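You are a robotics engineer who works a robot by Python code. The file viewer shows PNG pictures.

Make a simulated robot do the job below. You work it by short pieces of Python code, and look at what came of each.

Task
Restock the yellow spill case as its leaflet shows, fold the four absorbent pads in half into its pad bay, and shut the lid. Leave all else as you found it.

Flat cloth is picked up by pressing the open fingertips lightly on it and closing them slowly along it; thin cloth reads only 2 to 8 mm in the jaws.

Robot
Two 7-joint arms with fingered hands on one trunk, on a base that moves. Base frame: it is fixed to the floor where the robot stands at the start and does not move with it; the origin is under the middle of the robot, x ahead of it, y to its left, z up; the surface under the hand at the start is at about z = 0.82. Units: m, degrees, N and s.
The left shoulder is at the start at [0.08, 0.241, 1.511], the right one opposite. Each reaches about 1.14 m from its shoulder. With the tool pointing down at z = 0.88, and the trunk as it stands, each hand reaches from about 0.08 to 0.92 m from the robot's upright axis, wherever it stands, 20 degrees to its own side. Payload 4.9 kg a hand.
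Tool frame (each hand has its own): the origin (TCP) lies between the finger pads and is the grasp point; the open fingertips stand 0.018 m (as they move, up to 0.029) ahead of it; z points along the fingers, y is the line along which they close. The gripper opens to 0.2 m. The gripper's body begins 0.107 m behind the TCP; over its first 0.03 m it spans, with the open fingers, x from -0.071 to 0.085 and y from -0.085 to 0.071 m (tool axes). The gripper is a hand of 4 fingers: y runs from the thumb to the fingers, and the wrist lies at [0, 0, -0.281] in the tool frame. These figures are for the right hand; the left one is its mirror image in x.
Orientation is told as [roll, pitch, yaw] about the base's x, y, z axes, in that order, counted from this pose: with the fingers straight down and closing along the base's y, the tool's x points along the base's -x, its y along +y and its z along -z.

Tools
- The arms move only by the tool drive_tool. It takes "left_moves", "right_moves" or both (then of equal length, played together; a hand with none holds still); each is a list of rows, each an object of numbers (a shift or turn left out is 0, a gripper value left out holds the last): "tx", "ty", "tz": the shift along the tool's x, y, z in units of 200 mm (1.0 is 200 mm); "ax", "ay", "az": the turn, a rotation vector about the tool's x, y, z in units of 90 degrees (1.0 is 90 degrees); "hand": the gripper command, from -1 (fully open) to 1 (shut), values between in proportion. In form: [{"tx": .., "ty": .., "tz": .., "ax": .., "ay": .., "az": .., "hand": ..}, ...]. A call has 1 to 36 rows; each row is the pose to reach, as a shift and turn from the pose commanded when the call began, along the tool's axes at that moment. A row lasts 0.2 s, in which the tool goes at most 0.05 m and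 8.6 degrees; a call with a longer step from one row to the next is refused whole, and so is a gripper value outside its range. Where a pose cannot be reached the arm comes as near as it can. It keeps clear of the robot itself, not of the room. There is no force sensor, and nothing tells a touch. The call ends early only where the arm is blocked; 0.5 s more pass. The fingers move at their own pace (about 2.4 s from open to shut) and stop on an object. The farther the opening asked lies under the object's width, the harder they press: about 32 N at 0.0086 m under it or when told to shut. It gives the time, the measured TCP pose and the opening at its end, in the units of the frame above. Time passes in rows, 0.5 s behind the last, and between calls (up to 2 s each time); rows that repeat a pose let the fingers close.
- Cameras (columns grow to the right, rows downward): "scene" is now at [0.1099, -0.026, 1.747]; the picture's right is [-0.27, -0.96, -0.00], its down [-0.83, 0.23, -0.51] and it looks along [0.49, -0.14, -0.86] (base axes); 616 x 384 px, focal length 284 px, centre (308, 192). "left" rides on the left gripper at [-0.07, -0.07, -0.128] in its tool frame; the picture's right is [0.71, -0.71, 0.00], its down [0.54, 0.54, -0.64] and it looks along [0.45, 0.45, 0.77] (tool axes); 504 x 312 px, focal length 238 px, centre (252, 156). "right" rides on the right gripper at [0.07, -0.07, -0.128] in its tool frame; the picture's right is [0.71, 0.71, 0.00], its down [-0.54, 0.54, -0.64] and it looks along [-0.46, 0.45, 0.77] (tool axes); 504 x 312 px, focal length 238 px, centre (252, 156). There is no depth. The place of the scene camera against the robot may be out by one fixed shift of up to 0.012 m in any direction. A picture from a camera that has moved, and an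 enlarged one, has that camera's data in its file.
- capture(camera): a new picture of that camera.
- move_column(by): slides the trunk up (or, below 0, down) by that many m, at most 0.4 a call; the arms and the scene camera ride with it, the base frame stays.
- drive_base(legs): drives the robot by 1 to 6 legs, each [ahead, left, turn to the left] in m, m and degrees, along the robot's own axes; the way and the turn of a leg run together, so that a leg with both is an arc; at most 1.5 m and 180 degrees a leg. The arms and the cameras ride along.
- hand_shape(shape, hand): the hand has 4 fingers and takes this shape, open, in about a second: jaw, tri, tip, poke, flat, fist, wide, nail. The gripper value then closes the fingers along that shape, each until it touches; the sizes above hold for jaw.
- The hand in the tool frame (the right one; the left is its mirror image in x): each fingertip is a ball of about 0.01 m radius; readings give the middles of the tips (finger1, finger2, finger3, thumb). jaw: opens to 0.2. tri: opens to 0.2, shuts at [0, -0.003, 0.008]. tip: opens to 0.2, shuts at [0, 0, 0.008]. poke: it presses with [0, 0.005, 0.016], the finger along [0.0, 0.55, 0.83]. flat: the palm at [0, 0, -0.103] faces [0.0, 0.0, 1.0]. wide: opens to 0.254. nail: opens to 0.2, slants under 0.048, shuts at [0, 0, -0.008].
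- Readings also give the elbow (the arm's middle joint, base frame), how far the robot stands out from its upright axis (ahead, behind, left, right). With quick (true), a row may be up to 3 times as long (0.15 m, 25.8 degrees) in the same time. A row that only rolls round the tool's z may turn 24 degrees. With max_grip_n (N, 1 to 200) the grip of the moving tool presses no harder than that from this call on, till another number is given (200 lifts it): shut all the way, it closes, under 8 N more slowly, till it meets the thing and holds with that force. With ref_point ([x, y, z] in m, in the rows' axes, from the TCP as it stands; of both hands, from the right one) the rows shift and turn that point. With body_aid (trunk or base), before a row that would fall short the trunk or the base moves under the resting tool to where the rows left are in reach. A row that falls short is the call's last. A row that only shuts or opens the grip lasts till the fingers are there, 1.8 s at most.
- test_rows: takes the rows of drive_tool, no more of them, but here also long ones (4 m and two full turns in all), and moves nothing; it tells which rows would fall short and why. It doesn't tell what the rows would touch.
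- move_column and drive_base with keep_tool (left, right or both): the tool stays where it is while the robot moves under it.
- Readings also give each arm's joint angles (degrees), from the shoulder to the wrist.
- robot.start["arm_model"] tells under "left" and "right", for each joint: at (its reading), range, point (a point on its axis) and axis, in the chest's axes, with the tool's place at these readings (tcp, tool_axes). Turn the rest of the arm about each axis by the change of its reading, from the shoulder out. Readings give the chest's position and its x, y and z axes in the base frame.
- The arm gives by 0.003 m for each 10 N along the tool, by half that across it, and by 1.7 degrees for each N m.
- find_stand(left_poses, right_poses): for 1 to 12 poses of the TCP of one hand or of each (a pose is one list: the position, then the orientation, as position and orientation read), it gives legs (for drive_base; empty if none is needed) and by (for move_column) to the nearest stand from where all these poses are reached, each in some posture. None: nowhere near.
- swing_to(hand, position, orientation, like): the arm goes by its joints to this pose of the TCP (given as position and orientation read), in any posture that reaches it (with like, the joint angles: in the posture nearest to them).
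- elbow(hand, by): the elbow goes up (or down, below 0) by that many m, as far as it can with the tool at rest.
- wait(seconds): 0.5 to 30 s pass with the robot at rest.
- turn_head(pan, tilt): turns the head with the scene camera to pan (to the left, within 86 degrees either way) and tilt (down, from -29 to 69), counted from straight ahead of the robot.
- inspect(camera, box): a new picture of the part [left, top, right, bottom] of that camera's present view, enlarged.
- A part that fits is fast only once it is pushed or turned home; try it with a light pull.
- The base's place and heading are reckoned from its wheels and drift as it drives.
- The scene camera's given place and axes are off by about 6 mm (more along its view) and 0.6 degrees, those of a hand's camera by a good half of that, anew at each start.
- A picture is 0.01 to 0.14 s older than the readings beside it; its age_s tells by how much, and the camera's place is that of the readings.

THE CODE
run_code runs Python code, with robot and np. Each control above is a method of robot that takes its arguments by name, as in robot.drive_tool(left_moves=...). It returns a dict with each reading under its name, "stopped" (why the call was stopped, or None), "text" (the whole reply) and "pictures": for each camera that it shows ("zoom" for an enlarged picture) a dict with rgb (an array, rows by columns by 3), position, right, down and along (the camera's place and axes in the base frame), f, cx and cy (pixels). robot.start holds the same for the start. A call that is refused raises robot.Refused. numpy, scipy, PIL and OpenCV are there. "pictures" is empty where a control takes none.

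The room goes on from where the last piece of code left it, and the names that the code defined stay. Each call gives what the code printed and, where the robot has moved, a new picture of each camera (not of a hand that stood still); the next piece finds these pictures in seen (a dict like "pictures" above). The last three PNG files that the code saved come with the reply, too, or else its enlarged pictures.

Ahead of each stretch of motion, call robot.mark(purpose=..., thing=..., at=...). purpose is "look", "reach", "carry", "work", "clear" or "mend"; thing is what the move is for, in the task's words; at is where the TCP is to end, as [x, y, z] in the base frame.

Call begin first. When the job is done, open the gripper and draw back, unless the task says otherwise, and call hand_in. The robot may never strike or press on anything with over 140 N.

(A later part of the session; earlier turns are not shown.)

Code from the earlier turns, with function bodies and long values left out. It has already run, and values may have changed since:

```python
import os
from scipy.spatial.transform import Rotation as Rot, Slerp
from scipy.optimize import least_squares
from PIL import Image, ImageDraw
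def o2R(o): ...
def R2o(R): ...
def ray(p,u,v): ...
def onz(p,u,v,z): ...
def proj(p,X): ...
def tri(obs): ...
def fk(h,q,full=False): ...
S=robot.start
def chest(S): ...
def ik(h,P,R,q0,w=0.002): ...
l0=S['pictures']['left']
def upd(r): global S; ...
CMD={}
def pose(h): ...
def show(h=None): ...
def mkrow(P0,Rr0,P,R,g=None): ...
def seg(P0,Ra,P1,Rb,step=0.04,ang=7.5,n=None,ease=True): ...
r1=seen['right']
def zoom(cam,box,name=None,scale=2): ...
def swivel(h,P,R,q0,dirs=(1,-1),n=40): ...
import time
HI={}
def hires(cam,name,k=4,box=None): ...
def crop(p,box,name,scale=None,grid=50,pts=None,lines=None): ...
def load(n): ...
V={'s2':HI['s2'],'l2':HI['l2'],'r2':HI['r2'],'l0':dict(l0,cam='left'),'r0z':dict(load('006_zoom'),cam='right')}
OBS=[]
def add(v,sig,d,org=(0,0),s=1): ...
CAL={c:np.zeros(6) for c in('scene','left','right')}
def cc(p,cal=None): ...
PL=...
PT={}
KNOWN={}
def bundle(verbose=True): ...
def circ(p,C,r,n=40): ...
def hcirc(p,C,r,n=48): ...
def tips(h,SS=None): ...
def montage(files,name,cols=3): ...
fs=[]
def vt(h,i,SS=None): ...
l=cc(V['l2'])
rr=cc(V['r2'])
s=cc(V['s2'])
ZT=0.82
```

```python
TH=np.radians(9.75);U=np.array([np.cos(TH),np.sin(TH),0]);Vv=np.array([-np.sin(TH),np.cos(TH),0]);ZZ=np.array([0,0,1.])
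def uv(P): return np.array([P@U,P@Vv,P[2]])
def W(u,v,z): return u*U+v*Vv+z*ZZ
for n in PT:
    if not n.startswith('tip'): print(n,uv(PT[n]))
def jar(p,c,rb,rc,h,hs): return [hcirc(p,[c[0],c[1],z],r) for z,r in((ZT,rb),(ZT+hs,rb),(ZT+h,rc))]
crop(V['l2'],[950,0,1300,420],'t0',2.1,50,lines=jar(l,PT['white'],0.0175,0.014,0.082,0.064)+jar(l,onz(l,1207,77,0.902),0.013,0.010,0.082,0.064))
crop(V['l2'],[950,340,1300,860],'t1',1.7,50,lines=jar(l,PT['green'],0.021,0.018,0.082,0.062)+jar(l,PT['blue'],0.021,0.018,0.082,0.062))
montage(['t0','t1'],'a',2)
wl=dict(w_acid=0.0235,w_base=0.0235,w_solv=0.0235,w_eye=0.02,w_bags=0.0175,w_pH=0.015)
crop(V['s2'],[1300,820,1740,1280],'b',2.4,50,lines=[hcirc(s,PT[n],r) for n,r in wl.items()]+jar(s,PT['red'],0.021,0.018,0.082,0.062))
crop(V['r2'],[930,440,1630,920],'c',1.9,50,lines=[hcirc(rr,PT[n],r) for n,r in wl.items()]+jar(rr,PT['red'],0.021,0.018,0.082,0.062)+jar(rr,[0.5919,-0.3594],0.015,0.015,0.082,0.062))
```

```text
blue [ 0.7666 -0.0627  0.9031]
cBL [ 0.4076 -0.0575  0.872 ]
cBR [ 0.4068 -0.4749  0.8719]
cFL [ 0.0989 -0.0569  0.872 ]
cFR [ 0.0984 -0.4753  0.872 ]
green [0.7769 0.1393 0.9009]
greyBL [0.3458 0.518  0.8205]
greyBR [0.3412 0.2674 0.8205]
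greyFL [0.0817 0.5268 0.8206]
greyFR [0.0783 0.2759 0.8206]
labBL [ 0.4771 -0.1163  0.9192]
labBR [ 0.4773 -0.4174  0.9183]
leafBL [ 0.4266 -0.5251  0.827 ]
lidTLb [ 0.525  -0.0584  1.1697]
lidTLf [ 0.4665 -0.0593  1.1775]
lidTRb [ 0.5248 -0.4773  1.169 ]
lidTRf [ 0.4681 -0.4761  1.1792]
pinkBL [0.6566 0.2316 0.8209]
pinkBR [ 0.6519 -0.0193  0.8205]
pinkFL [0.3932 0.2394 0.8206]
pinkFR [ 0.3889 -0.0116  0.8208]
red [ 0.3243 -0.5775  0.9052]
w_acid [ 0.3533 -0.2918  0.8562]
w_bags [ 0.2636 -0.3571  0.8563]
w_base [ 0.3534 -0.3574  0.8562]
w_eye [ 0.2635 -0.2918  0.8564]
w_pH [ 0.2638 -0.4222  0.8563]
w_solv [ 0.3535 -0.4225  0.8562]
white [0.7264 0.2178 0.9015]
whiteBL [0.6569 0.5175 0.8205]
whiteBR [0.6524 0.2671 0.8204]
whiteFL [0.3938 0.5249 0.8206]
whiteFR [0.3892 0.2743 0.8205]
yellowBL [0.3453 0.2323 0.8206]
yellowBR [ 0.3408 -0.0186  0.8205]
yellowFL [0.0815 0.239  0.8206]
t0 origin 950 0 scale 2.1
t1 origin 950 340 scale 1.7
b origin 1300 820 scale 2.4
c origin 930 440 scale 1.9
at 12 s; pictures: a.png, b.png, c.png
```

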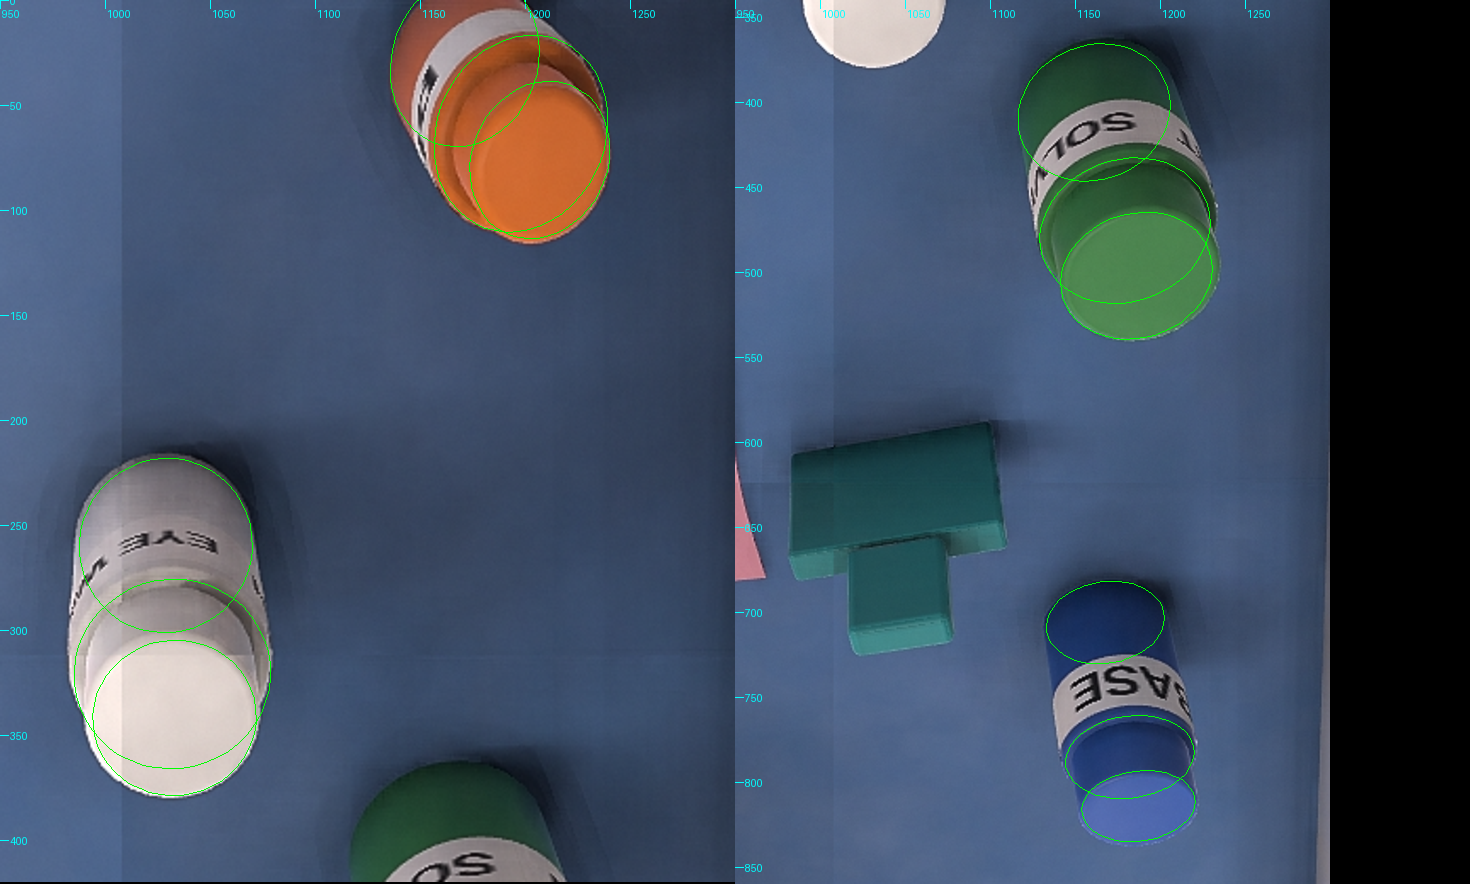

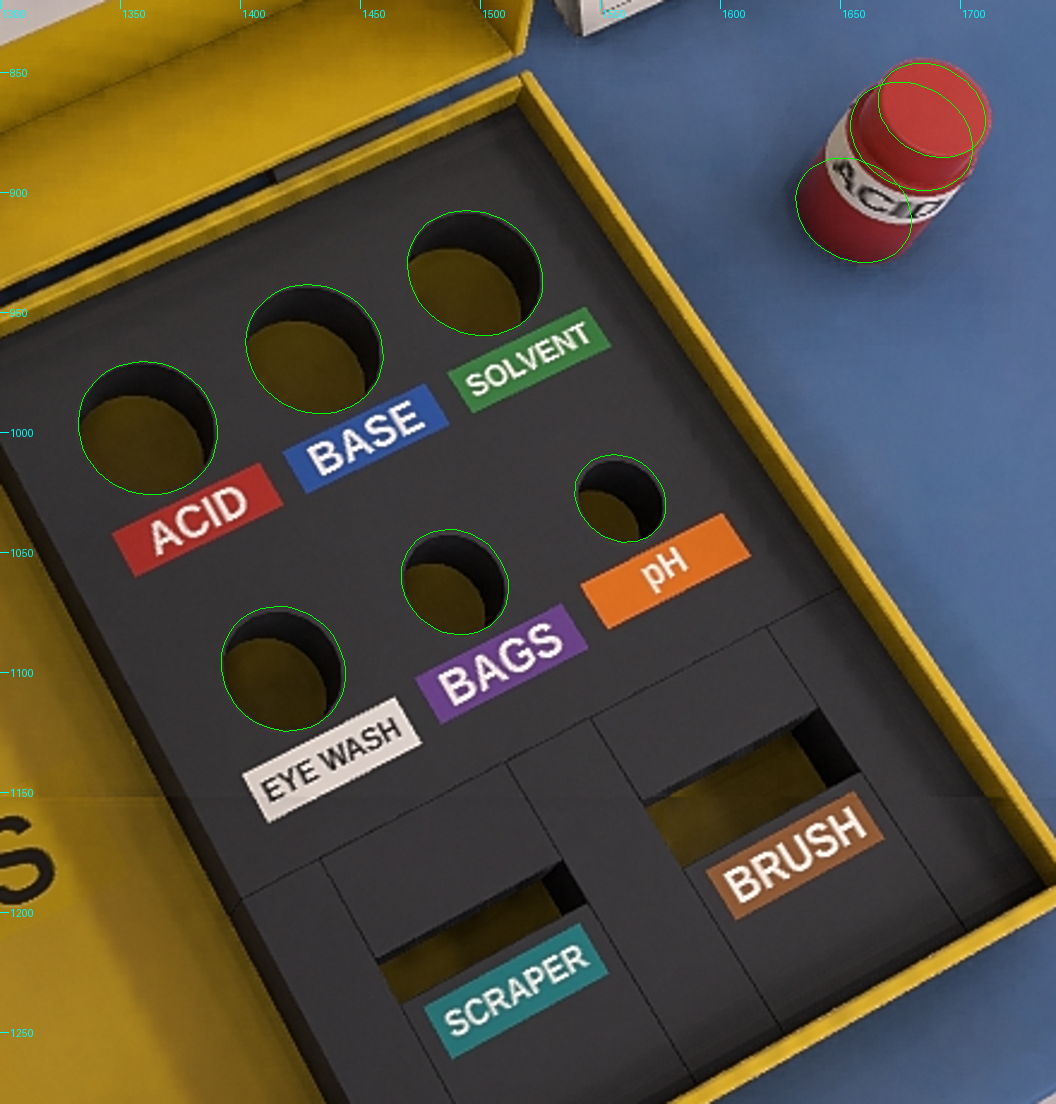

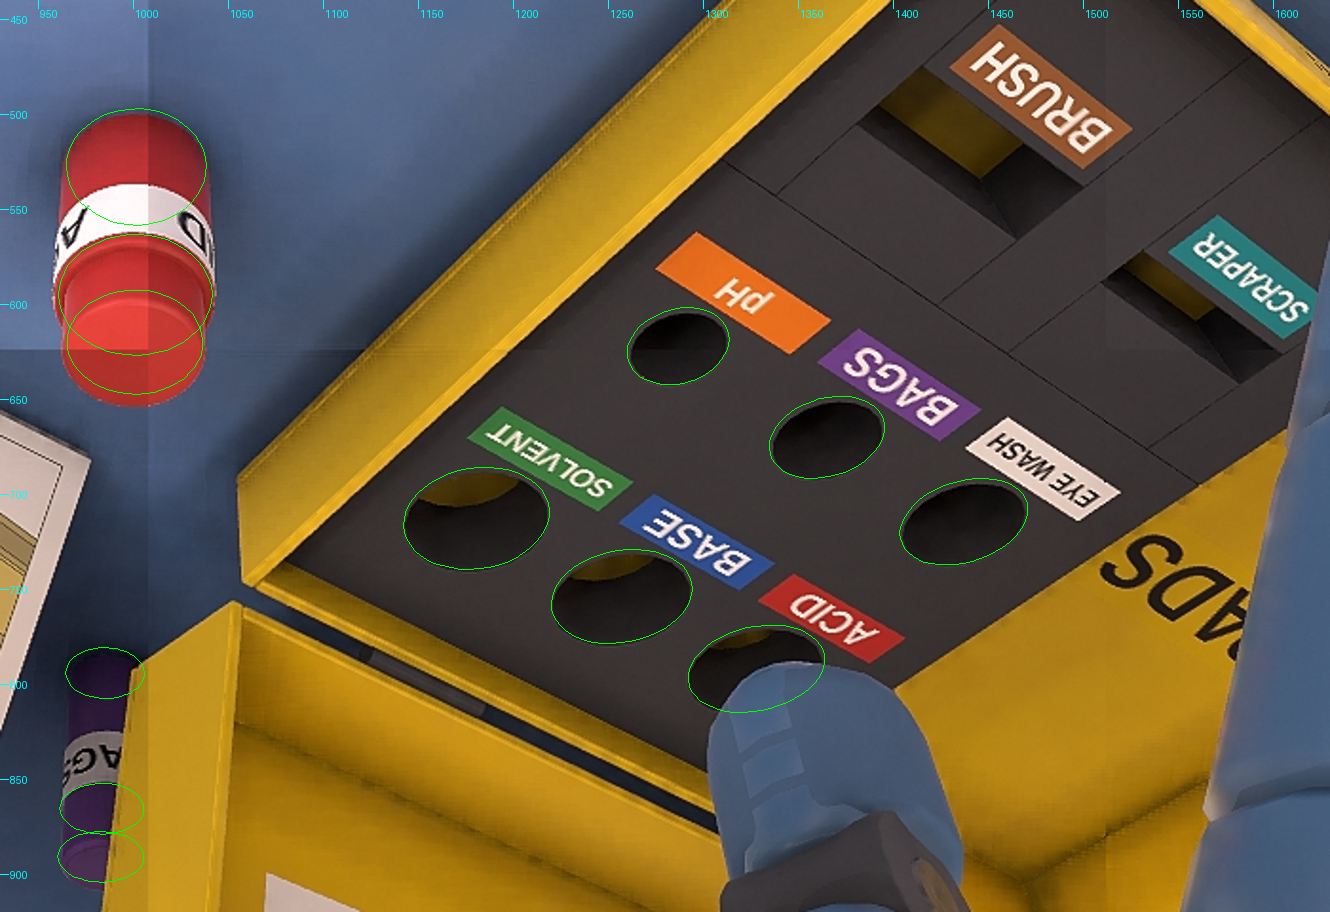

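```python
from scipy.interpolate import PchipInterpolator
THD=np.degrees(TH)
def RZ(a): return Rot.from_rotvec(ZZ*np.radians(a)).as_matrix()
def RA(ax,a): return Rot.from_rotvec(np.array(ax)/np.linalg.norm(ax)*np.radians(a)).as_matrix()
def HR(h,az,tilt=0,taz=0):
    """hand orientation: camera looks toward case-azimuth az; fingers lean by tilt toward case-azimuth taz"""
    R=o2R([0,0,az+THD-(135 if h=='left' else 45)])
    d=np.cos(np.radians(taz))*U+np.sin(np.radians(taz))*Vv
    return RA(np.cross(-ZZ,d),tilt)@R
def gv(op): return 1-op/0.1
def path(h,wps,step=0.042,ang=7.8,n=None,start=None,v0=0.35,v1=0.3,rnd=0.05):
    """wps: list of (P,R,g) ; returns list of (P,R,g) rows along a rounded polyline"""
    P0,Ra=start or pose(h);Ps=[P0];Rs=[Ra];gs=[G[h]]
    for w in wps:
        Ps.append(np.array(w[0],float));Rs.append(w[1] if len(w)>1 and w[1] is not None else Rs[-1]);gs.append(w[2] if len(w)>2 and w[2] is not None else gs[-1])
    dP=[];dR=[];dg=[];M=200
    for i in range(len(Ps)-1):
        rv=Rot.from_matrix(Rs[i].T@Rs[i+1]).as_rotvec();L=max(np.linalg.norm(Ps[i+1]-Ps[i]),np.linalg.norm(rv)*0.2,0.002);m=max(2,int(L/0.002))
        t=np.arange(m)/m
        dP.append(Ps[i]+np.outer(t,Ps[i+1]-Ps[i]));dR.append((Rot.from_matrix(Rs[i])*Rot.from_rotvec(np.outer(t,rv))).as_quat());dg.append(gs[i]+t*(gs[i+1]-gs[i]))
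    dP=np.vstack(dP+[Ps[-1][None]]);dR=np.vstack(dR+[Rot.from_matrix(Rs[-1]).as_quat()[None]]);dg=np.r_[np.concatenate(dg),gs[-1]]
    for i in range(1,len(dR)):
        if dR[i]@dR[i-1]<0:dR[i]*=-1
    k=int(rnd/0.002);N=len(dP)
    def sm(A):
        return np.array([A[i-min(k,i,N-1-i):i+min(k,i,N-1-i)+1].mean(0) for i in range(N)])
    dP=sm(dP);dR=Rot.from_quat(sm(dR))
    c=np.maximum(np.maximum(np.linalg.norm(np.diff(dP,axis=0),axis=1)/step,np.degrees((dR[:-1].inv()*dR[1:]).magnitude())/ang),np.abs(np.diff(dg))/0.2)+1e-9
    sN=np.r_[0,np.cumsum(c)];sm_=(sN[1:]+sN[:-1])/2
    v=np.minimum(1,np.minimum(np.sqrt(v0**2+0.7*sm_),np.sqrt(v1**2+0.6*(sN[-1]-sm_))))
    T=np.r_[0,np.cumsum(c/v)];n=n or int(np.ceil(T[-1]));tt=np.linspace(0,T[-1],n+1)[1:]
    sl=Slerp(T,dR)
    return [(np.array([np.interp(t,T,dP[:,j]) for j in range(3)]),sl(min(t,T[-1])).as_matrix(),float(np.interp(t,T,dg))) for t in tt]
G={'left':-1.,'right':-1.}
def go(left=None,right=None,test=False,**kw):
    pl={h:list(p) for h,p in(('left',left),('right',right)) if p};n=max(len(p) for p in pl.values())
    for p in pl.values(): p+= [p[-1]]*(n-len(p))
    base={h:pose(h) for h in pl};r=None
    m=int(np.ceil(n/36));sz=int(np.ceil(n/m))
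    for i in range(0,n,sz):
        a={h+'_moves':[mkrow(*base[h],*x) for x in p[i:i+sz]] for h,p in pl.items()}
        if test:
            idx=np.unique(np.linspace(0,n-1,min(n,36)).round().astype(int))
            r=robot.test_rows(**{h+'_moves':[mkrow(*base[h],*p[j]) for j in idx] for h,p in pl.items()});print(n,'rows:',r['text'][:900]);return r
        r=upd(robot.drive_tool(**a,**kw))
        for h,p in pl.items():
            x=p[min(i+sz,n)-1];base[h]=(x[0],x[1]);G[h]=x[2]
        if r['stopped']:break
    for h,p in pl.items():
        P,R=pose(h);print(h,n,'rows; at uv',uv(P),'err mm',(uv(P-p[-1][0])*1000).round(1),'deg',np.degrees(Rot.from_matrix(R@p[-1][1].T).as_rotvec()).round(1),'open',S[h+'_opening'],'q',S[h+'_joint angles'],'elbow uv',uv(np.array(S[h+'_elbow'])),'t',S['clock'])
    return r
# obstacles as boxes in case frame: (centre, half sizes, rotation)
def boxc(lo,hi): lo,hi=np.array(lo),np.array(hi);return((lo+hi)/2,(hi-lo)/2,np.eye(3))
HNG=np.array([0.409,0,0.873])
def lidboxes(a=100.6):
    Rl=Rot.from_rotvec([0,np.radians(a),0]).as_matrix();out={}
    for n,(lo,hi) in dict(lid_top=([-0.31,-0.476,0.054],[0,-0.057,0.059]),lid_L=([-0.31,-0.062,0],[0,-0.057,0.059]),lid_R=([-0.31,-0.476,0],[0,-0.471,0.059]),lid_F=([-0.31,-0.476,0],[-0.305,-0.057,0.059]),lid_B=([-0.005,-0.476,0],[0,-0.057,0.059]),handle=([-0.332,-0.32,0.008],[-0.31,-0.21,0.028])).items():
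        c,hs,_=boxc(lo,hi);out[n]=(HNG+Rl@c,hs,Rl)
    return out
OB=dict(lidboxes(),wall=boxc([0.865,-2,0],[1.2,2,3]),splash=boxc([0.843,-2,0],[0.9,2,0.93]),table=boxc([0.06,-0.98,0.7],[0.85,0.67,0.82]),
 cL=boxc([0.098,-0.062,0.82],[0.408,-0.057,0.872]),cR=boxc([0.098,-0.475,0.82],[0.408,-0.47,0.872]),cF=boxc([0.098,-0.475,0.82],[0.103,-0.057,0.872]),cB=boxc([0.403,-0.475,0.82],[0.408,-0.057,0.872]),foam=boxc([0.1,-0.47,0.82],[0.405,-0.245,0.8563]),
 leaf=boxc([0.425,-0.95,0.82],[0.53,-0.522,1.11]))
def handsph(h,P,R,op):
    sx=1 if h=='right' else -1;pts=[]
    rt=op/2+0.01
    for d in([1,0],[0,1],[-1,0],[0,-1]):
        d=np.array(d+[0.]);pl=[(0.05,-0.15,0.022),(0.056,-0.107,0.016),(max(0.056*0.55+rt*0.55,rt*0.9),-0.04,0.015),(rt,0.007,0.012)]
        for a,b in zip(pl[:-1],pl[1:]):
            for t in np.linspace(0,1,5): x=np.array(a)*(1-t)+np.array(b)*t;pts.append(np.r_[d*x[0]+[0,0,x[1]],x[2]])
    for z in np.linspace(-0.15,-0.28,5):pts.append([0,0,z,0.048])
    pts+= [[0,0,-0.281,0.055],[0.07*sx,-0.07,-0.135,0.022],[0.055*sx,-0.055,-0.16,0.015]]
    A=np.array(pts);return np.c_[P+A[:,:3]@R.T,A[:,3]]
def armsph(h,q):
    c,C=chest(S);pts=fk(h,q,True)[2]@C.T+c;o=[]
    for a,b,r in((pts[1],pts[3],0.06),(pts[3],pts[5],0.052)):
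        for t in np.linspace(0,1,10):o.append(np.r_[a+(b-a)*t,r])
    o.append(np.r_[pts[3],0.068]);return np.array(o)
def clear(sp,ob=None,skip=()):
    X=np.c_[sp[:,:3]@U,sp[:,:3]@Vv,sp[:,2]];out={}
    for n,(c,hs,Rb) in (ob or OB).items():
        if n in skip:continue
        d=np.abs((X-c)@Rb)-hs;out[n]=float((np.linalg.norm(np.maximum(d,0),axis=1)+np.minimum(d.max(1),0)-sp[:,3]).min())
    return out
def check(h,rows,q=None,op=None,lim=0.03,arm=True,skip=()):
    q=np.array(q if q is not None else S[h+'_joint angles']);best={};emax=0
    for i,(P,R,g) in enumerate(rows):
        sp=handsph(h,P,R,op if op is not None else (1-g)*0.1)
        cl=clear(sp,skip=skip)
        if arm:
            q,e,el=ik(h,P,R,q);emax=max(emax,e);cl.update({'arm-'+k:v for k,v in clear(armsph(h,q),skip=skip).items()})
        for k,v in cl.items():
            if k not in best or v<best[k][0]:best[k]=(round(v,3),i)
    print(h,len(rows),'rows; close:',{k:v for k,v in best.items() if v[0]<lim},'ik err',round(emax,3),'q',q.round(), 'elbow',uv(el).round(2) if arm else '');return q
print('splash',uv(onz(l,1312,0,ZT)),uv(onz(l,1283,1150,ZT)),uv(tri([(s,771,673),(l,1342,636)])[0]))
gP=np.r_[PT['green'][:2],0.903]+[0.0005,0,0]
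RL=HR('left',0)
p1=path('left',[(gP+[-0.02,0.01,0.12],HR('left',-20),gv(0.07)),(gP+[0,0,0.055],RL,gv(0.062))])
q=check('left',p1);go(left=p1,test=True)
G['left']=gv(0.038)
p2=path('left',[(gP+[0,0,0.12],),(W(0.45,0.10,1.03),),(W(0.27,0.02,1.02),),(W(0.27,-0.33,1.0),),(W(0.3535,-0.4225,0.99),),(W(0.3535,-0.4225,0.907),)],start=(gP,RL));G['left']=-1
q=check('left',p2,q)
```

```text
splash [0.8422 0.2924 0.82  ] [ 0.8428 -0.7579  0.82  ] [0.8426 0.0545 0.901 ]
left 15 rows; close: {} ik err 0.0 q [ 41.  48. -70.  79.  45. -96.  -7.] elbow [0.43 0.37 1.22]
15 rows: every row is in reach
left fingertips at the last pose, as now bent (base frame): [[0.676, 0.18, 0.951], [0.83, 0.206, 0.95], [0.804, 0.36, 0.951], [0.65, 0.334, 0.951]]
left 29 rows; close: {'lid_R': (0.024, 28), 'splash': (0.027, 0), 'cR': (0.027, 28), 'cB': (0.028, 28)} ik err 0.0 q [-26.  50. -73.  67.  48. -87.  53.] elbow [ 0.38 -0.01  1.23]
at 12 s; pictures: scene
```

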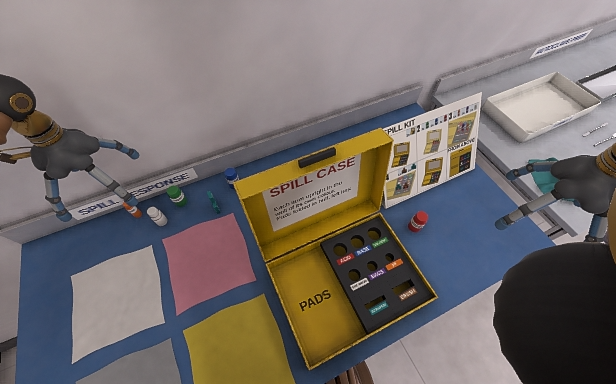

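```python
robot.mark(purpose='reach',thing='green solvent jar',at=gP.tolist())
r=go(left=p1,max_grip_n=15)
print(S['left_fingertips'])
V['l3']=hires('left','l3');V['s3']=hires('scene','s3',box=[100,80,260,260])
l=cc(V['l3'])
crop(V['l3'],[0,0,2016,1248],'a',0.7,100,lines=jar(l,PT['green'],0.022,0.019,0.083,0.062));crop(V['s3'],[300,300,1100,1000],'b',1.3,100)
```

```text
left 15 rows; at uv [0.7741 0.1406 0.9576] err mm [-3.3  1.4 -0.4] deg [ 0.1  0.2 -0.3] open 0.06 q [41.8, 47.3, -70.4, 80.2, 44.3, -97.4, -8.0] elbow uv [0.4254 0.3749 1.215 ] t 16.1
[[-0.0359, -0.0006, 0.0073], [-0.0002, 0.0367, 0.0069], [0.036, 0.0006, 0.0076], [-0.0003, -0.0387, 0.0076]]
a origin 0 0 scale 0.7
b origin 300 300 scale 1.3
at 16 s; pictures: scene, left, a.png, b.png
```

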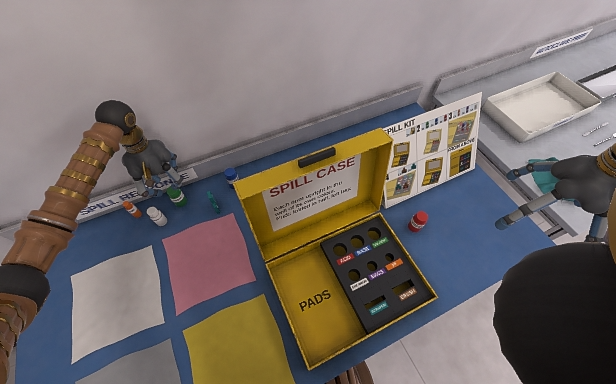

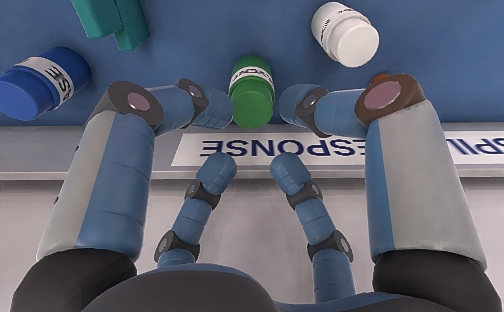

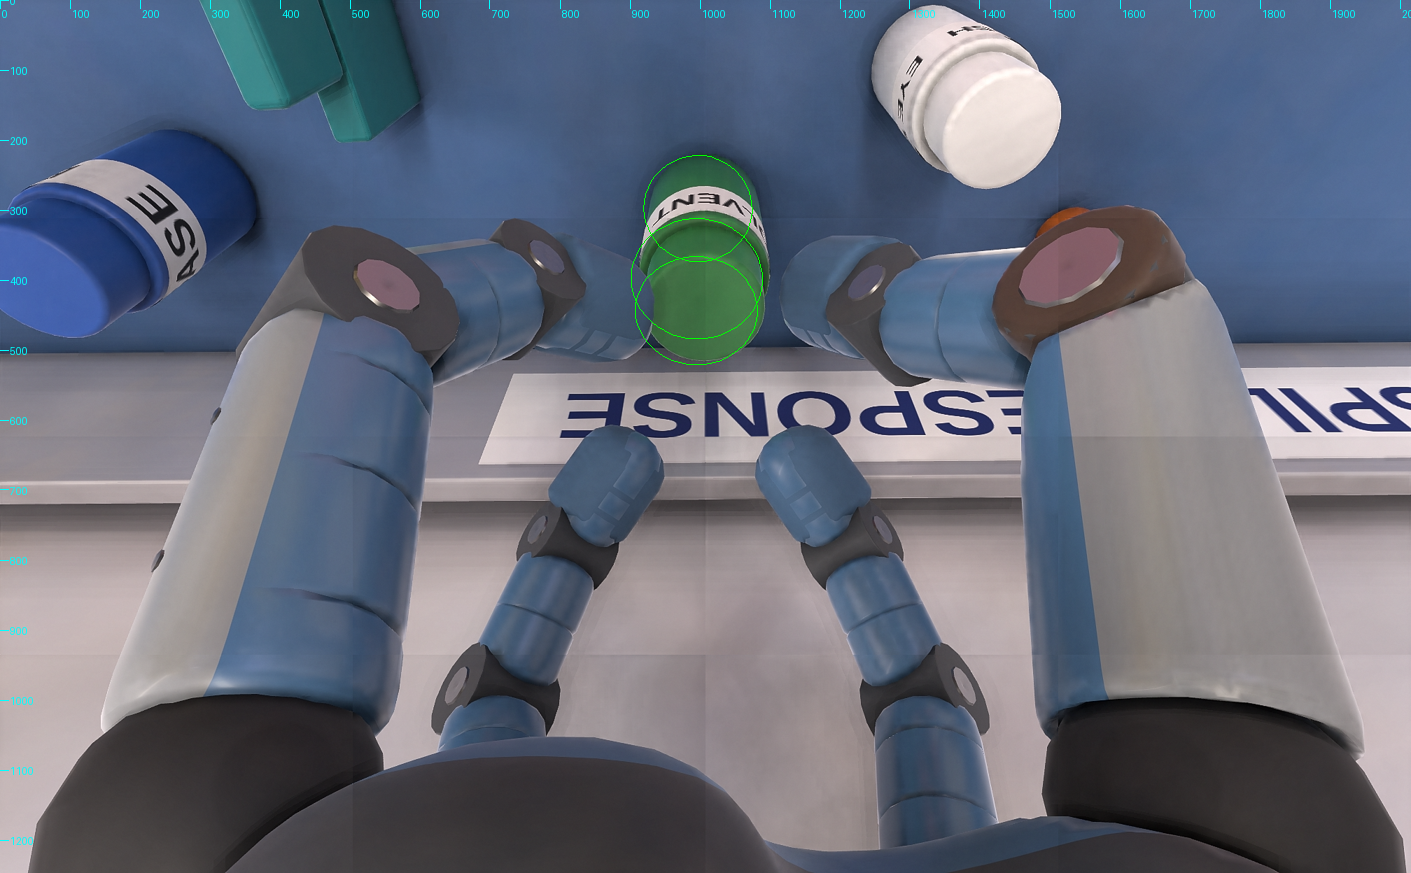

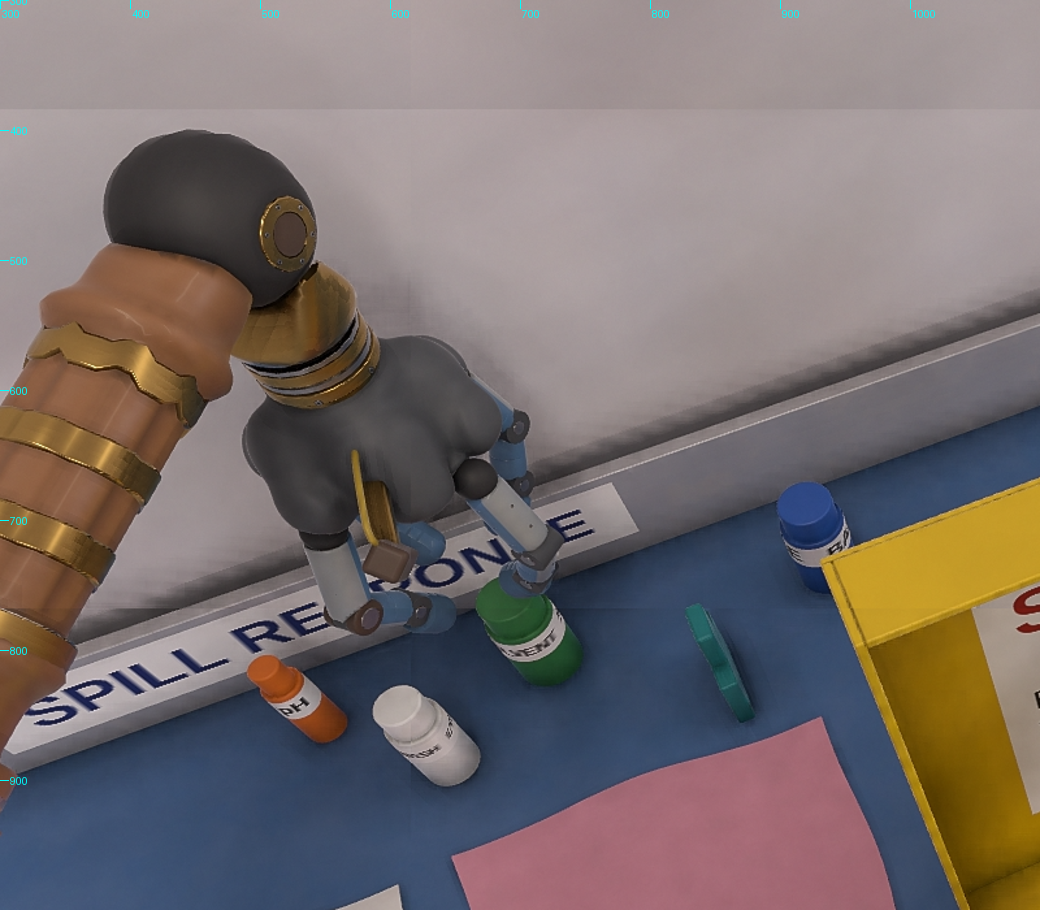

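```python
crop(V['l3'],[880,180,1560,560],'a',2,50,lines=jar(l,PT['green'],0.022,0.019,0.083,0.062)+jar(l,PT['white'],0.0185,0.015,0.083,0.064))
add('s2',1.5,dict(sgT=(771,673),sgB=(792,708)));add('l2',2,dict(sgT=(1342,636),sgB=(1310,556),orange=(1208,77)));add('l3',3,dict(sgT=(685,663),sgB=(733,534),green=(1005,438),white=(1428,194)))
add('s3',1.5,dict(orange=(503.5,813),green=(693.5,763),white=(607,844),blue=(920.5,688),sgT=(771,672),sgB=(792,708),pinkBL=(648,958.5),pinkBR=(932.5,851.5)))
x=bundle()
vs=sorted({o[0] for o in OBS})
for j,v in enumerate(vs): print(v,(x[21+6*j:24+6*j]*1000).round(1),np.degrees(x[24+6*j:27+6*j]).round(2))
for n in ('green','white','blue','orange','red','w_solv'):print(n,uv(PT[n]))
# knuckles in tool frame
P,R=pose('left');l=cc(V['l3']);s=cc(V['s3'])
o,d=ray(s,582,774);o=R.T@(o-P);d=R.T@d
for t in (-0.012,0,0.012): print('thumb knuckle',o+d*(t-o[0])/d[0])
o,d=ray(l,1530,380);o=R.T@(o-P);d=R.T@d;print(o+d*(-0.012-o[0])/d[0])
o,d=ray(l,1237,404);o=R.T@(o-P);d=R.T@d;print(o+d*(-0.011-o[0])/d[0])
# commanded pose
Pc,Rc=np.array([0.67,0.38,1.10]),o2R([0,0,135]);Pm,Rm=np.array(V['l2']['S']['left_position']),o2R(V['l2']['S']['left_orientation'])
CMD['left']=(Pc+Rc@Rm.T@(p1[-1][0]-Pm),Rc@Rm.T@p1[-1][1]);print('meas-cmd',uv(P-CMD['left'][0])*1000,R2o(CMD['left'][1]),S['left_orientation'])
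```

```text
a origin 880 180 scale 2
l0 rms 0.81 [('green', [-0.2, -4.2])]
l2 rms 0.54 []
l3 rms 0.37 []
r0z rms 0.58 [('cBR', [2.2, -0.3])]
r2 rms 0.58 [('cBR', [-2.4, 0.7])]
s2 rms 0.51 []
s3 rms 0.44 []
scene [ 6.5 -7.6 13.8] [ 0.55  0.42 -0.15] sd [2.9 2.8 1.4]
left [ 0.3 -1.6 -2.5] [-0.26 -0.26  0.09] sd [1.  1.1 1.1]
right [0.  0.3 0.4] [-0.04 -0.1   0.07] sd [1.3 1.2 1.5]
{'pad': np.float64(0.8211), 'well': np.float64(0.8561), 'rim': np.float64(0.8718)} [0.0017 0.0022 0.002 ]
l0 [ 0.1 -0.2 -0.3] [-0.01 -0.02  0.07]
l2 [ 0.4 -0.1  0.3] [ 0.02  0.02 -0.01]
l3 [-0.4  0.2 -0. ] [-0.04 -0.03 -0.04]
r0z [ 0.   0.2 -0. ] [-0.02  0.    0.05]
r2 [-0.  -0.2  0. ] [ 0.01 -0.02 -0.04]
s2 [ 0.1 -0.   0.1] [0.01 0.04 0.01]
s3 [-0. -0. -0.] [ 0.02 -0.01 -0.02]
green [0.7763 0.1397 0.9007]
white [0.7258 0.2185 0.9021]
blue [ 0.7661 -0.0622  0.9031]
orange [0.7912 0.2918 0.9026]
red [ 0.3243 -0.5773  0.905 ]
w_solv [ 0.3534 -0.4223  0.8561]
thumb knuckle [-0.012  -0.0793 -0.0571]
thumb knuckle [ 0.     -0.0742 -0.0425]
thumb knuckle [ 0.012  -0.0692 -0.0279]
[-0.012  -0.0784 -0.0511]
[-0.011  -0.0531 -0.0193]
meas-cmd [-1.0602 -0.046  -1.0308] [  -0.2958    0.0503 -125.3501] [-0.2, 0.0, -125.6]
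at 16 s; pictures: a.png
```

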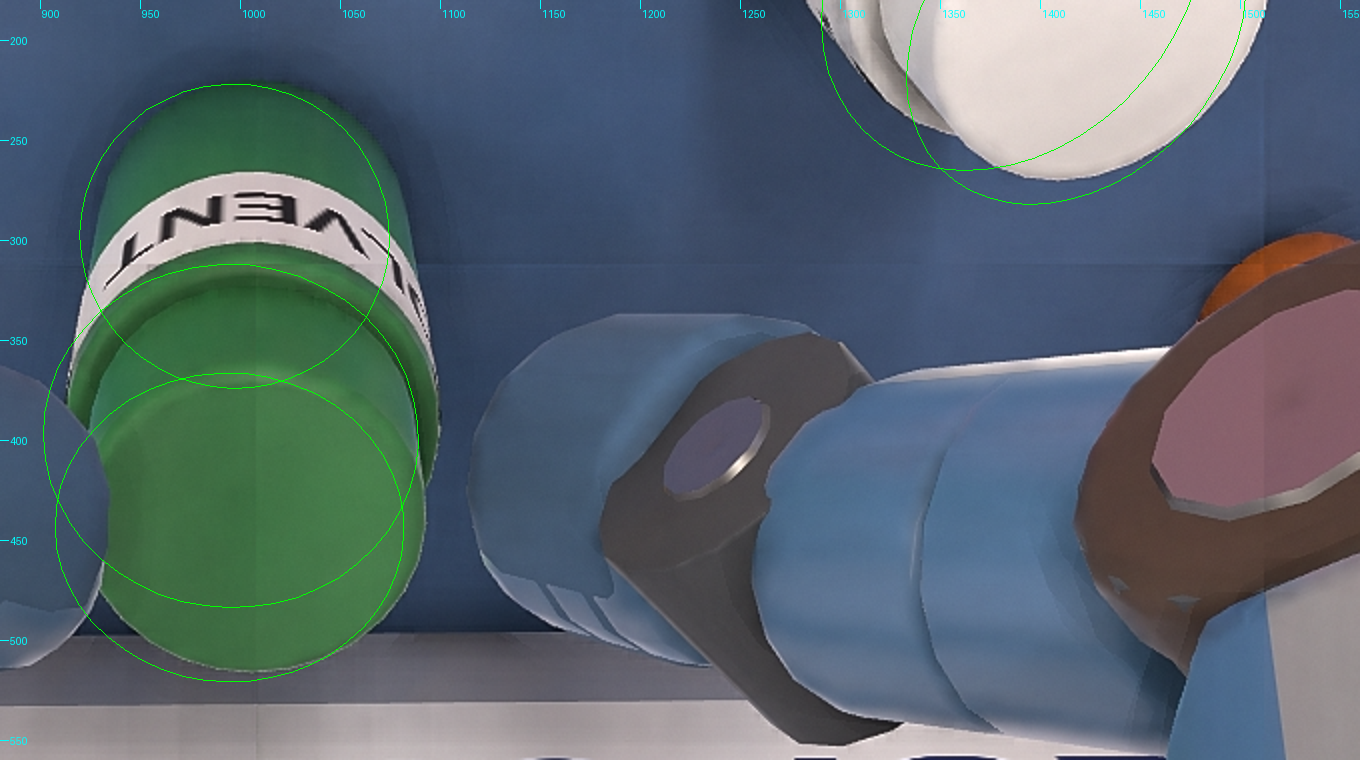

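```python
def handsph(h,P,R,op,spare=None):
    sx=1 if h=='right' else -1;pts=[];rt=op/2+0.01
    for i,d in enumerate(([1,0],[0,1],[-1,0],[0,-1])):
        d=np.array(d,float);x=rt
        pl=[(0.045,-0.15,0.024),(0.055,-0.107,0.015),(np.interp(x,[0.01,0.04,0.11],[0.06,0.078,0.092]),-0.051,0.014),(np.interp(x,[0.01,0.04,0.11],[0.03,0.054,0.106]),-0.019,0.013),(x,0.007,0.0115)]
        if spare is not None and i in(0,2): pl=spare
        if pl is False: continue
        for a,b in zip(pl[:-1],pl[1:]):
            for t in np.linspace(0,1,5): x=np.array(a)*(1-t)+np.array(b)*t;pts.append([d[0]*x[0],d[1]*x[0],x[1],x[2]])
    for z in np.linspace(-0.15,-0.28,5):pts.append([0,0,z,0.045])
    pts+= [[0,0,-0.281,0.056],[0.073*sx,-0.073,-0.135,0.02],[0.055*sx,-0.055,-0.15,0.012]]
    A=np.array(pts);return np.c_[P+A[:,:3]@R.T,A[:,3]]
g3=onz(l,1005.5,440,0.902);print(uv(g3),uv(PT['green']))
gP=np.r_[(g3[:2]+PT['green'][:2])/2,0.902]
def hold(rows,g,n=1): return rows+[(rows[-1][0],rows[-1][1],g)]*n
rows=hold(path('left',[(gP,RL)],step=0.025),1.0)
check('left',rows,op=0.055)
r=go(left=rows,max_grip_n=15);print(S['left_fingertips'])
```

```text
[0.7757 0.1408 0.902 ] [0.7763 0.1397 0.9007]
left 5 rows; close: {'wall': (0.021, 4), 'splash': (0.009, 3)} ik err 0.0 q [ 40.  45. -72.  74.  42. -91. -10.] elbow [0.42 0.36 1.2 ]
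left 5 rows; at uv [0.7764 0.1396 0.9018] err mm [ 0.4 -0.6 -0.2] deg [0.2 0.2 0.1] open 0.0333 q [40.4, 45.6, -72.0, 74.0, 42.7, -91.3, -9.5] elbow uv [0.4226 0.3582 1.2065] t 18.8
[[-0.0249, -0.0002, 0.0078], [0.0002, 0.0261, 0.0076], [0.026, 0.0, 0.0075], [-0.0001, -0.0257, 0.0082]]
at 19 s; pictures: scene, left
```

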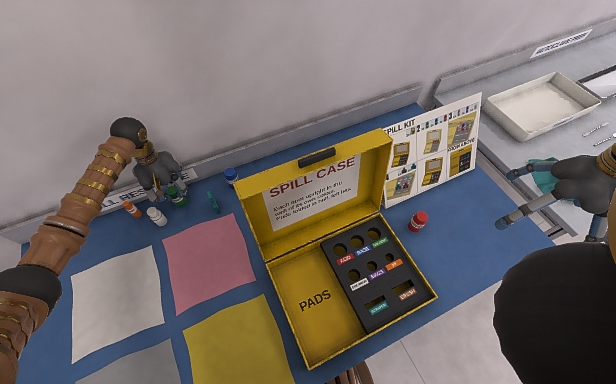

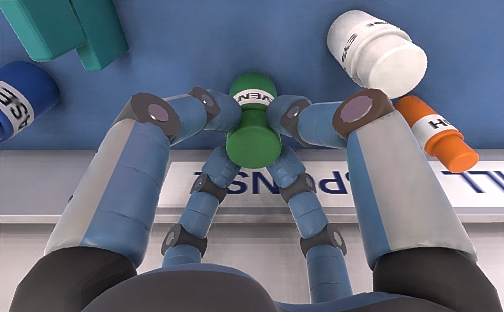

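```python
V['l4']=hires('left','l4',box=[130,0,370,230])
wS=PT['w_solv'].copy();RP=HR('left',-20)
p2=path('left',[(gP+[0,0,0.06],),(W(0.70,0.13,1.03),),(W(0.42,0.10,1.03),),(W(0.27,0.0,1.02),),(W(0.28,-0.30,1.0),HR('left',-15)),(np.r_[wS[:2],0.985],RP),(np.r_[wS[:2],0.955],RP)],rnd=0.04)
check('left',p2,op=0.033)
robot.mark(purpose='carry',thing='green solvent jar',at=[float(wS[0]),float(wS[1]),0.907])
r=go(left=p2)
V['l5']=hires('left','l5');V['r5']=hires('right','r5',box=[230,100,400,240]);V['s5']=hires('scene','s5',box=[250,100,460,380])
l=cc(V['l5']);rr=cc(V['r5'])
crop(V['l5'],[500,0,1500,800],'a',1.2,100,lines=[hcirc(l,PT[n],r) for n,r in wl.items()]);crop(V['r5'],[1000,550,1500,950],'b',2,50,lines=[hcirc(rr,PT[n],r) for n,r in wl.items()])
```

```text
left 27 rows; close: {'wall': (0.025, 0), 'splash': (0.024, 0)} ik err 0.0 q [-24.  54. -76.  73.  51. -91.  36.] elbow [ 0.4  -0.01  1.25]
left 27 rows; at uv [ 0.3568 -0.4225  0.9555] err mm [ 3.4 -0.2  0.5] deg [-0.1  0.1  0.2] open 0.0343 q [-21.4, 60.3, -86.4, 74.3, 60.4, -85.0, 41.1] elbow uv [ 0.4319 -0.0131  1.2898] t 24.8
a origin 500 0 scale 1.2
b origin 1000 550 scale 2
at 25 s; pictures: scene, left, a.png, b.png
```

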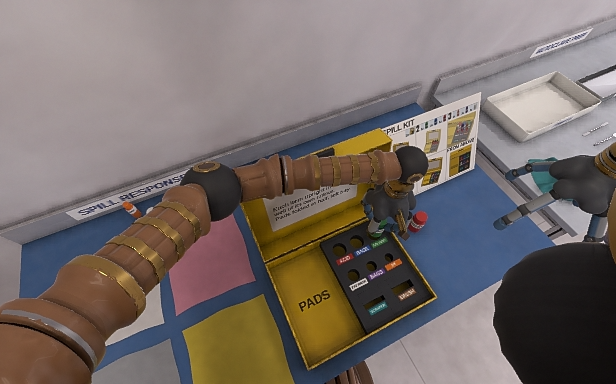

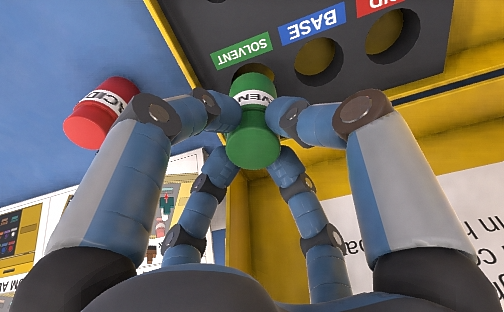

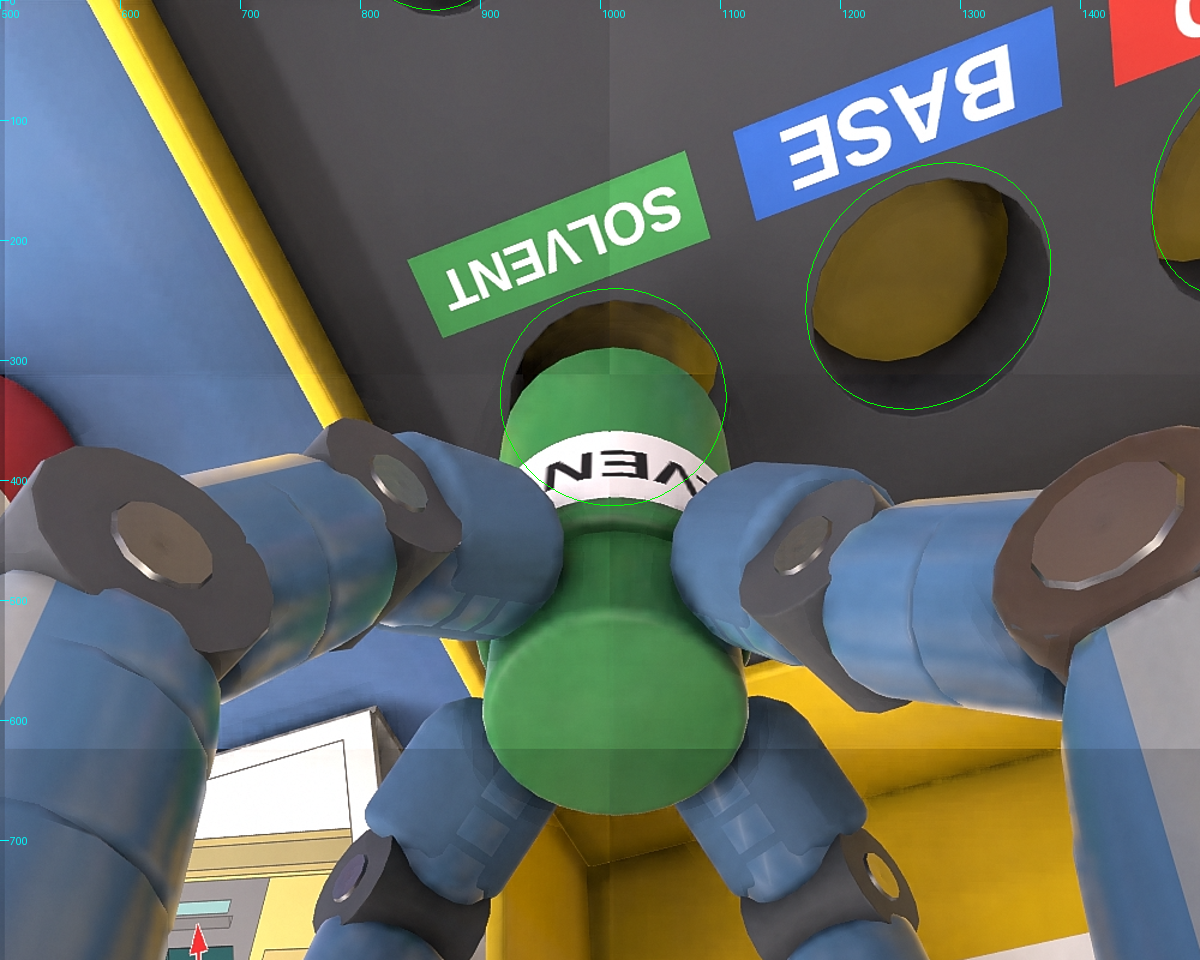

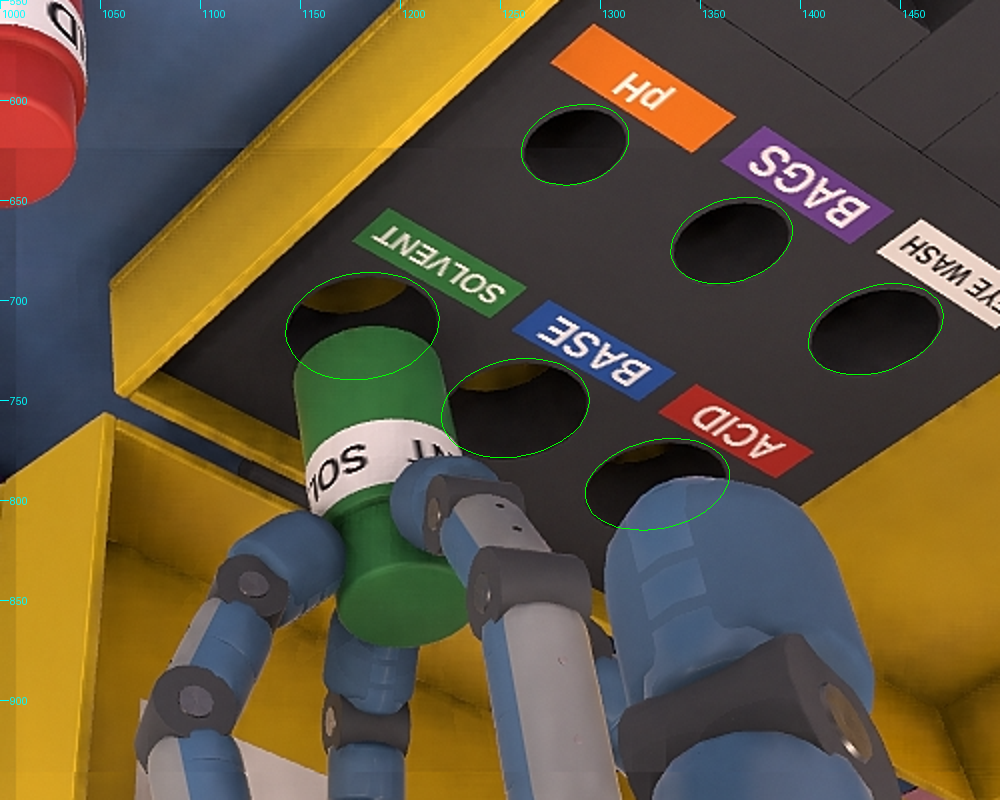

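```python
def addlab(v,sig,d,org,s):
    add(v,sig,{'w_L%s%s'%(n,k):p for n,dd in d.items() for k,p in dd.items()},org,s)
addlab('s2',0.7,dict(solv=dict(BL=(447,373),BR=(585,307),FR=(611,346),FL=(472,413)),base=dict(BL=(282,452),BR=(427,384),FR=(450,423),FL=(305,493)),acid=dict(BL=(111,533),BR=(262,463),FR=(284,504),FL=(135,577)),pH=dict(BL=(580,586),BR=(724,513),FR=(751,554),FL=(608,629)),bags=dict(BL=(415,679),BR=(564,604),FR=(589,647),FL=(440,724)),eye=dict(BL=(242,775),BR=(397,698),FR=(422,743),FL=(267,822)),brush=dict(BL=(706,871),BR=(854,792),FR=(885,838),FL=(736,919)),scr=dict(BL=(424,1010),BR=(581,923),FR=(608,972),FL=(451,1059))),(1300,820),2.4)
addlab('r2',0.8,dict(solv=dict(FR=(501,407),BR=(467,438),BL=(600,512),FL=(633,482)),base=dict(FR=(653,494),BR=(619,523),BL=(741,590),FL=(774,563)),acid=dict(FR=(792,574),BR=(758,601),BL=(870,663),FL=(905,638)),pH=dict(FR=(696,232),BR=(655,268),BL=(790,354),FL=(831,321)),bags=dict(FR=(858,329),BR=(818,362),BL=(940,441),FL=(981,410)),eye=dict(FR=(1006,417),BR=(966,448),BL=(1079,521),FL=(1121,492)),brush=dict(FR=(998,25),BR=(950,67),BL=(1084,168),FL=(1133,129)),scr=dict(FR=(1216,215),BR=(1169,251),BL=(1283,339))),(930,440),1.9)
addlab('l5',1.2,dict(solv=dict(FR=(407,259),BR=(443,338),BL=(711,238),FL=(686,150)),base=dict(FR=(733,132),BR=(756,221),BL=(1062,106),FL=(1053,6)),acid=dict(BR=(1115,87))),(500,0),1.2)
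add('s2',0.8,dict(w_sBL=(375,961),w_sBR=(562,860),w_sFR=(587,903),w_sFL=(400,1004),w_bBL=(643,803),w_bBR=(817,708),w_bFR=(861,773),w_bFL=(684,869)),(1300,820),2.4)
add('r2',1,dict(w_bBR=(857,124),w_bBL=(1017,240),w_bFL=(1087,186),w_bFR=(922,66),w_sBR=(1102,282),w_sBL=(1240,384),w_sFR=(1143,250),w_sFL=(1281,353)),(930,440),1.9)
t=time.time();x=bundle();print(time.time()-t)
vs=sorted({o[0] for o in OBS})
for j,v in enumerate(vs): print(v,(x[21+6*j:24+6*j]*1000).round(1),np.degrees(x[24+6*j:27+6*j]).round(2))
for n in sorted(PT):
    if n.startswith('w_'):print(n,uv(PT[n]),end='; ')
l=cc(V['l5']);P,R=pose('left')
def tcirc(p,P,R,c,r,n=48):
    t=np.linspace(0,2*np.pi,n);return proj(p,P+(np.array(c)+r*np.c_[np.cos(t),np.sin(t),0*t])@R.T)
crop(V['l5'],[850,100,1420,720],'a',2,50,lines=[hcirc(l,PT[n],r) for n,r in wl.items()]+[tcirc(l,P,R,[0,0,0.0812],0.0215),tcirc(l,P,R,[0,0,-0.001],0.018)])
print(S['left_fingertips'],uv(P))
```

```text
l0 rms 0.81 [('green', [-0.1, -4.2])]
l2 rms 0.53 []
l3 rms 0.36 []
l5 rms 0.29 []
r0z rms 0.54 [('cBR', [2.0, -0.2])]
r2 rms 0.42 [('cBR', [-2.7, 0.7])]
s2 rms 0.45 []
s3 rms 0.43 []
scene [ 8.  -6.7 14.9] [ 0.65  0.31 -0.18] sd [2.6 2.5 1.3]
left [-0.2 -1.4 -3.4] [-0.26 -0.18 -0.  ] sd [0.9 1.  1. ]
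right [-0.1  0.2  0.7] [-0.09 -0.12  0.03] sd [1.2 1.1 1.3]
{'pad': np.float64(0.8221), 'well': np.float64(0.8566), 'rim': np.float64(0.8711)} [0.0016 0.0013 0.0015]
6.560665845870972
l0 [ 0.1 -0.2 -0.2] [-0.01 -0.04  0.08]
l2 [ 0.4 -0.   0.5] [-0.01  0.01  0.01]
l3 [-0.2  0.5  0.1] [-0.07 -0.01 -0.03]
l5 [-0.2 -0.3 -0.5] [ 0.05  0.   -0.05]
r0z [0.1 0.3 0. ] [-0.04  0.01  0.05]
r2 [-0.1 -0.3 -0. ] [ 0.03 -0.03 -0.04]
s2 [ 0.1 -0.   0.1] [0.01 0.03 0.01]
s3 [-0. -0. -0.] [ 0.02 -0.01 -0.03]
w_LacidBL [ 0.3276 -0.2633  0.8566]; w_LacidBR [ 0.3274 -0.3201  0.8571]; w_LacidFL [ 0.3116 -0.2635  0.8565]; w_LacidFR [ 0.3118 -0.3201  0.8566]; w_LbagsBL [ 0.2437 -0.3286  0.8567]; w_LbagsBR [ 0.2433 -0.3852  0.8571]; w_LbagsFL [ 0.228  -0.3284  0.8565]; w_LbagsFR [ 0.228  -0.3849  0.8568]; w_LbaseBL [ 0.3274 -0.3288  0.8567]; w_LbaseBR [ 0.3274 -0.385   0.857 ]; w_LbaseFL [ 0.3117 -0.3287  0.8563]; w_LbaseFR [ 0.3117 -0.3849  0.8566]; w_LbrushBL [ 0.1538 -0.3787  0.8567]; w_LbrushBR [ 0.1538 -0.4348  0.8567]; w_LbrushFL [ 0.1382 -0.3787  0.8568]; w_LbrushFR [ 0.1383 -0.435   0.8569]; w_LeyeBL [ 0.2412 -0.2632  0.8567]; w_LeyeBR [ 0.2409 -0.32    0.857 ]; w_LeyeFL [ 0.2253 -0.2631  0.8566]; w_LeyeFR [ 0.2254 -0.32    0.8566]; w_LpHBL [ 0.2463 -0.3937  0.8566]; w_LpHBR [ 0.2462 -0.4505  0.8568]; w_LpHFL [ 0.2304 -0.3938  0.8568]; w_LpHFR [ 0.2306 -0.4503  0.8569]; w_LscrBL [ 0.1578 -0.2783  0.8566]; w_LscrBR [ 0.1577 -0.3349  0.8569]; w_LscrFL [ 0.1422 -0.2782  0.8566]; w_LscrFR [ 0.1424 -0.3347  0.8566]; w_LsolvBL [ 0.3275 -0.3937  0.8569]; w_LsolvBR [ 0.3277 -0.4499  0.8566]; w_LsolvFL [ 0.3117 -0.3937  0.8565]; w_LsolvFR [ 0.3116 -0.4499  0.8565]; w_acid [ 0.354  -0.2914  0.8565]; w_bBL [ 0.1799 -0.3731  0.8565]; w_bBR [ 0.1802 -0.4404  0.8563]; w_bFL [ 0.1572 -0.3729  0.8567];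 w_bFR [ 0.1578 -0.4407  0.8564]; w_bags [ 0.2643 -0.3569  0.8563]; w_base [ 0.3541 -0.3571  0.8563]; w_eye [ 0.2642 -0.2917  0.8565]; w_pH [ 0.2645 -0.422   0.8564]; w_sBL [ 0.176  -0.2724  0.8563]; w_sBR [ 0.1759 -0.3403  0.8565]; w_sFL [ 0.1619 -0.2729  0.8562]; w_sFR [ 0.1619 -0.3404  0.8563]; w_solv [ 0.3542 -0.4222  0.8563]; a origin 850 100 scale 2
[[-0.0249, -0.0002, 0.0078], [0.0002, 0.0261, 0.0076], [0.026, 0.0, 0.0075], [-0.0001, -0.0248, 0.0068]] [ 0.3568 -0.4225  0.9555]
at 25 s; pictures: a.png
```

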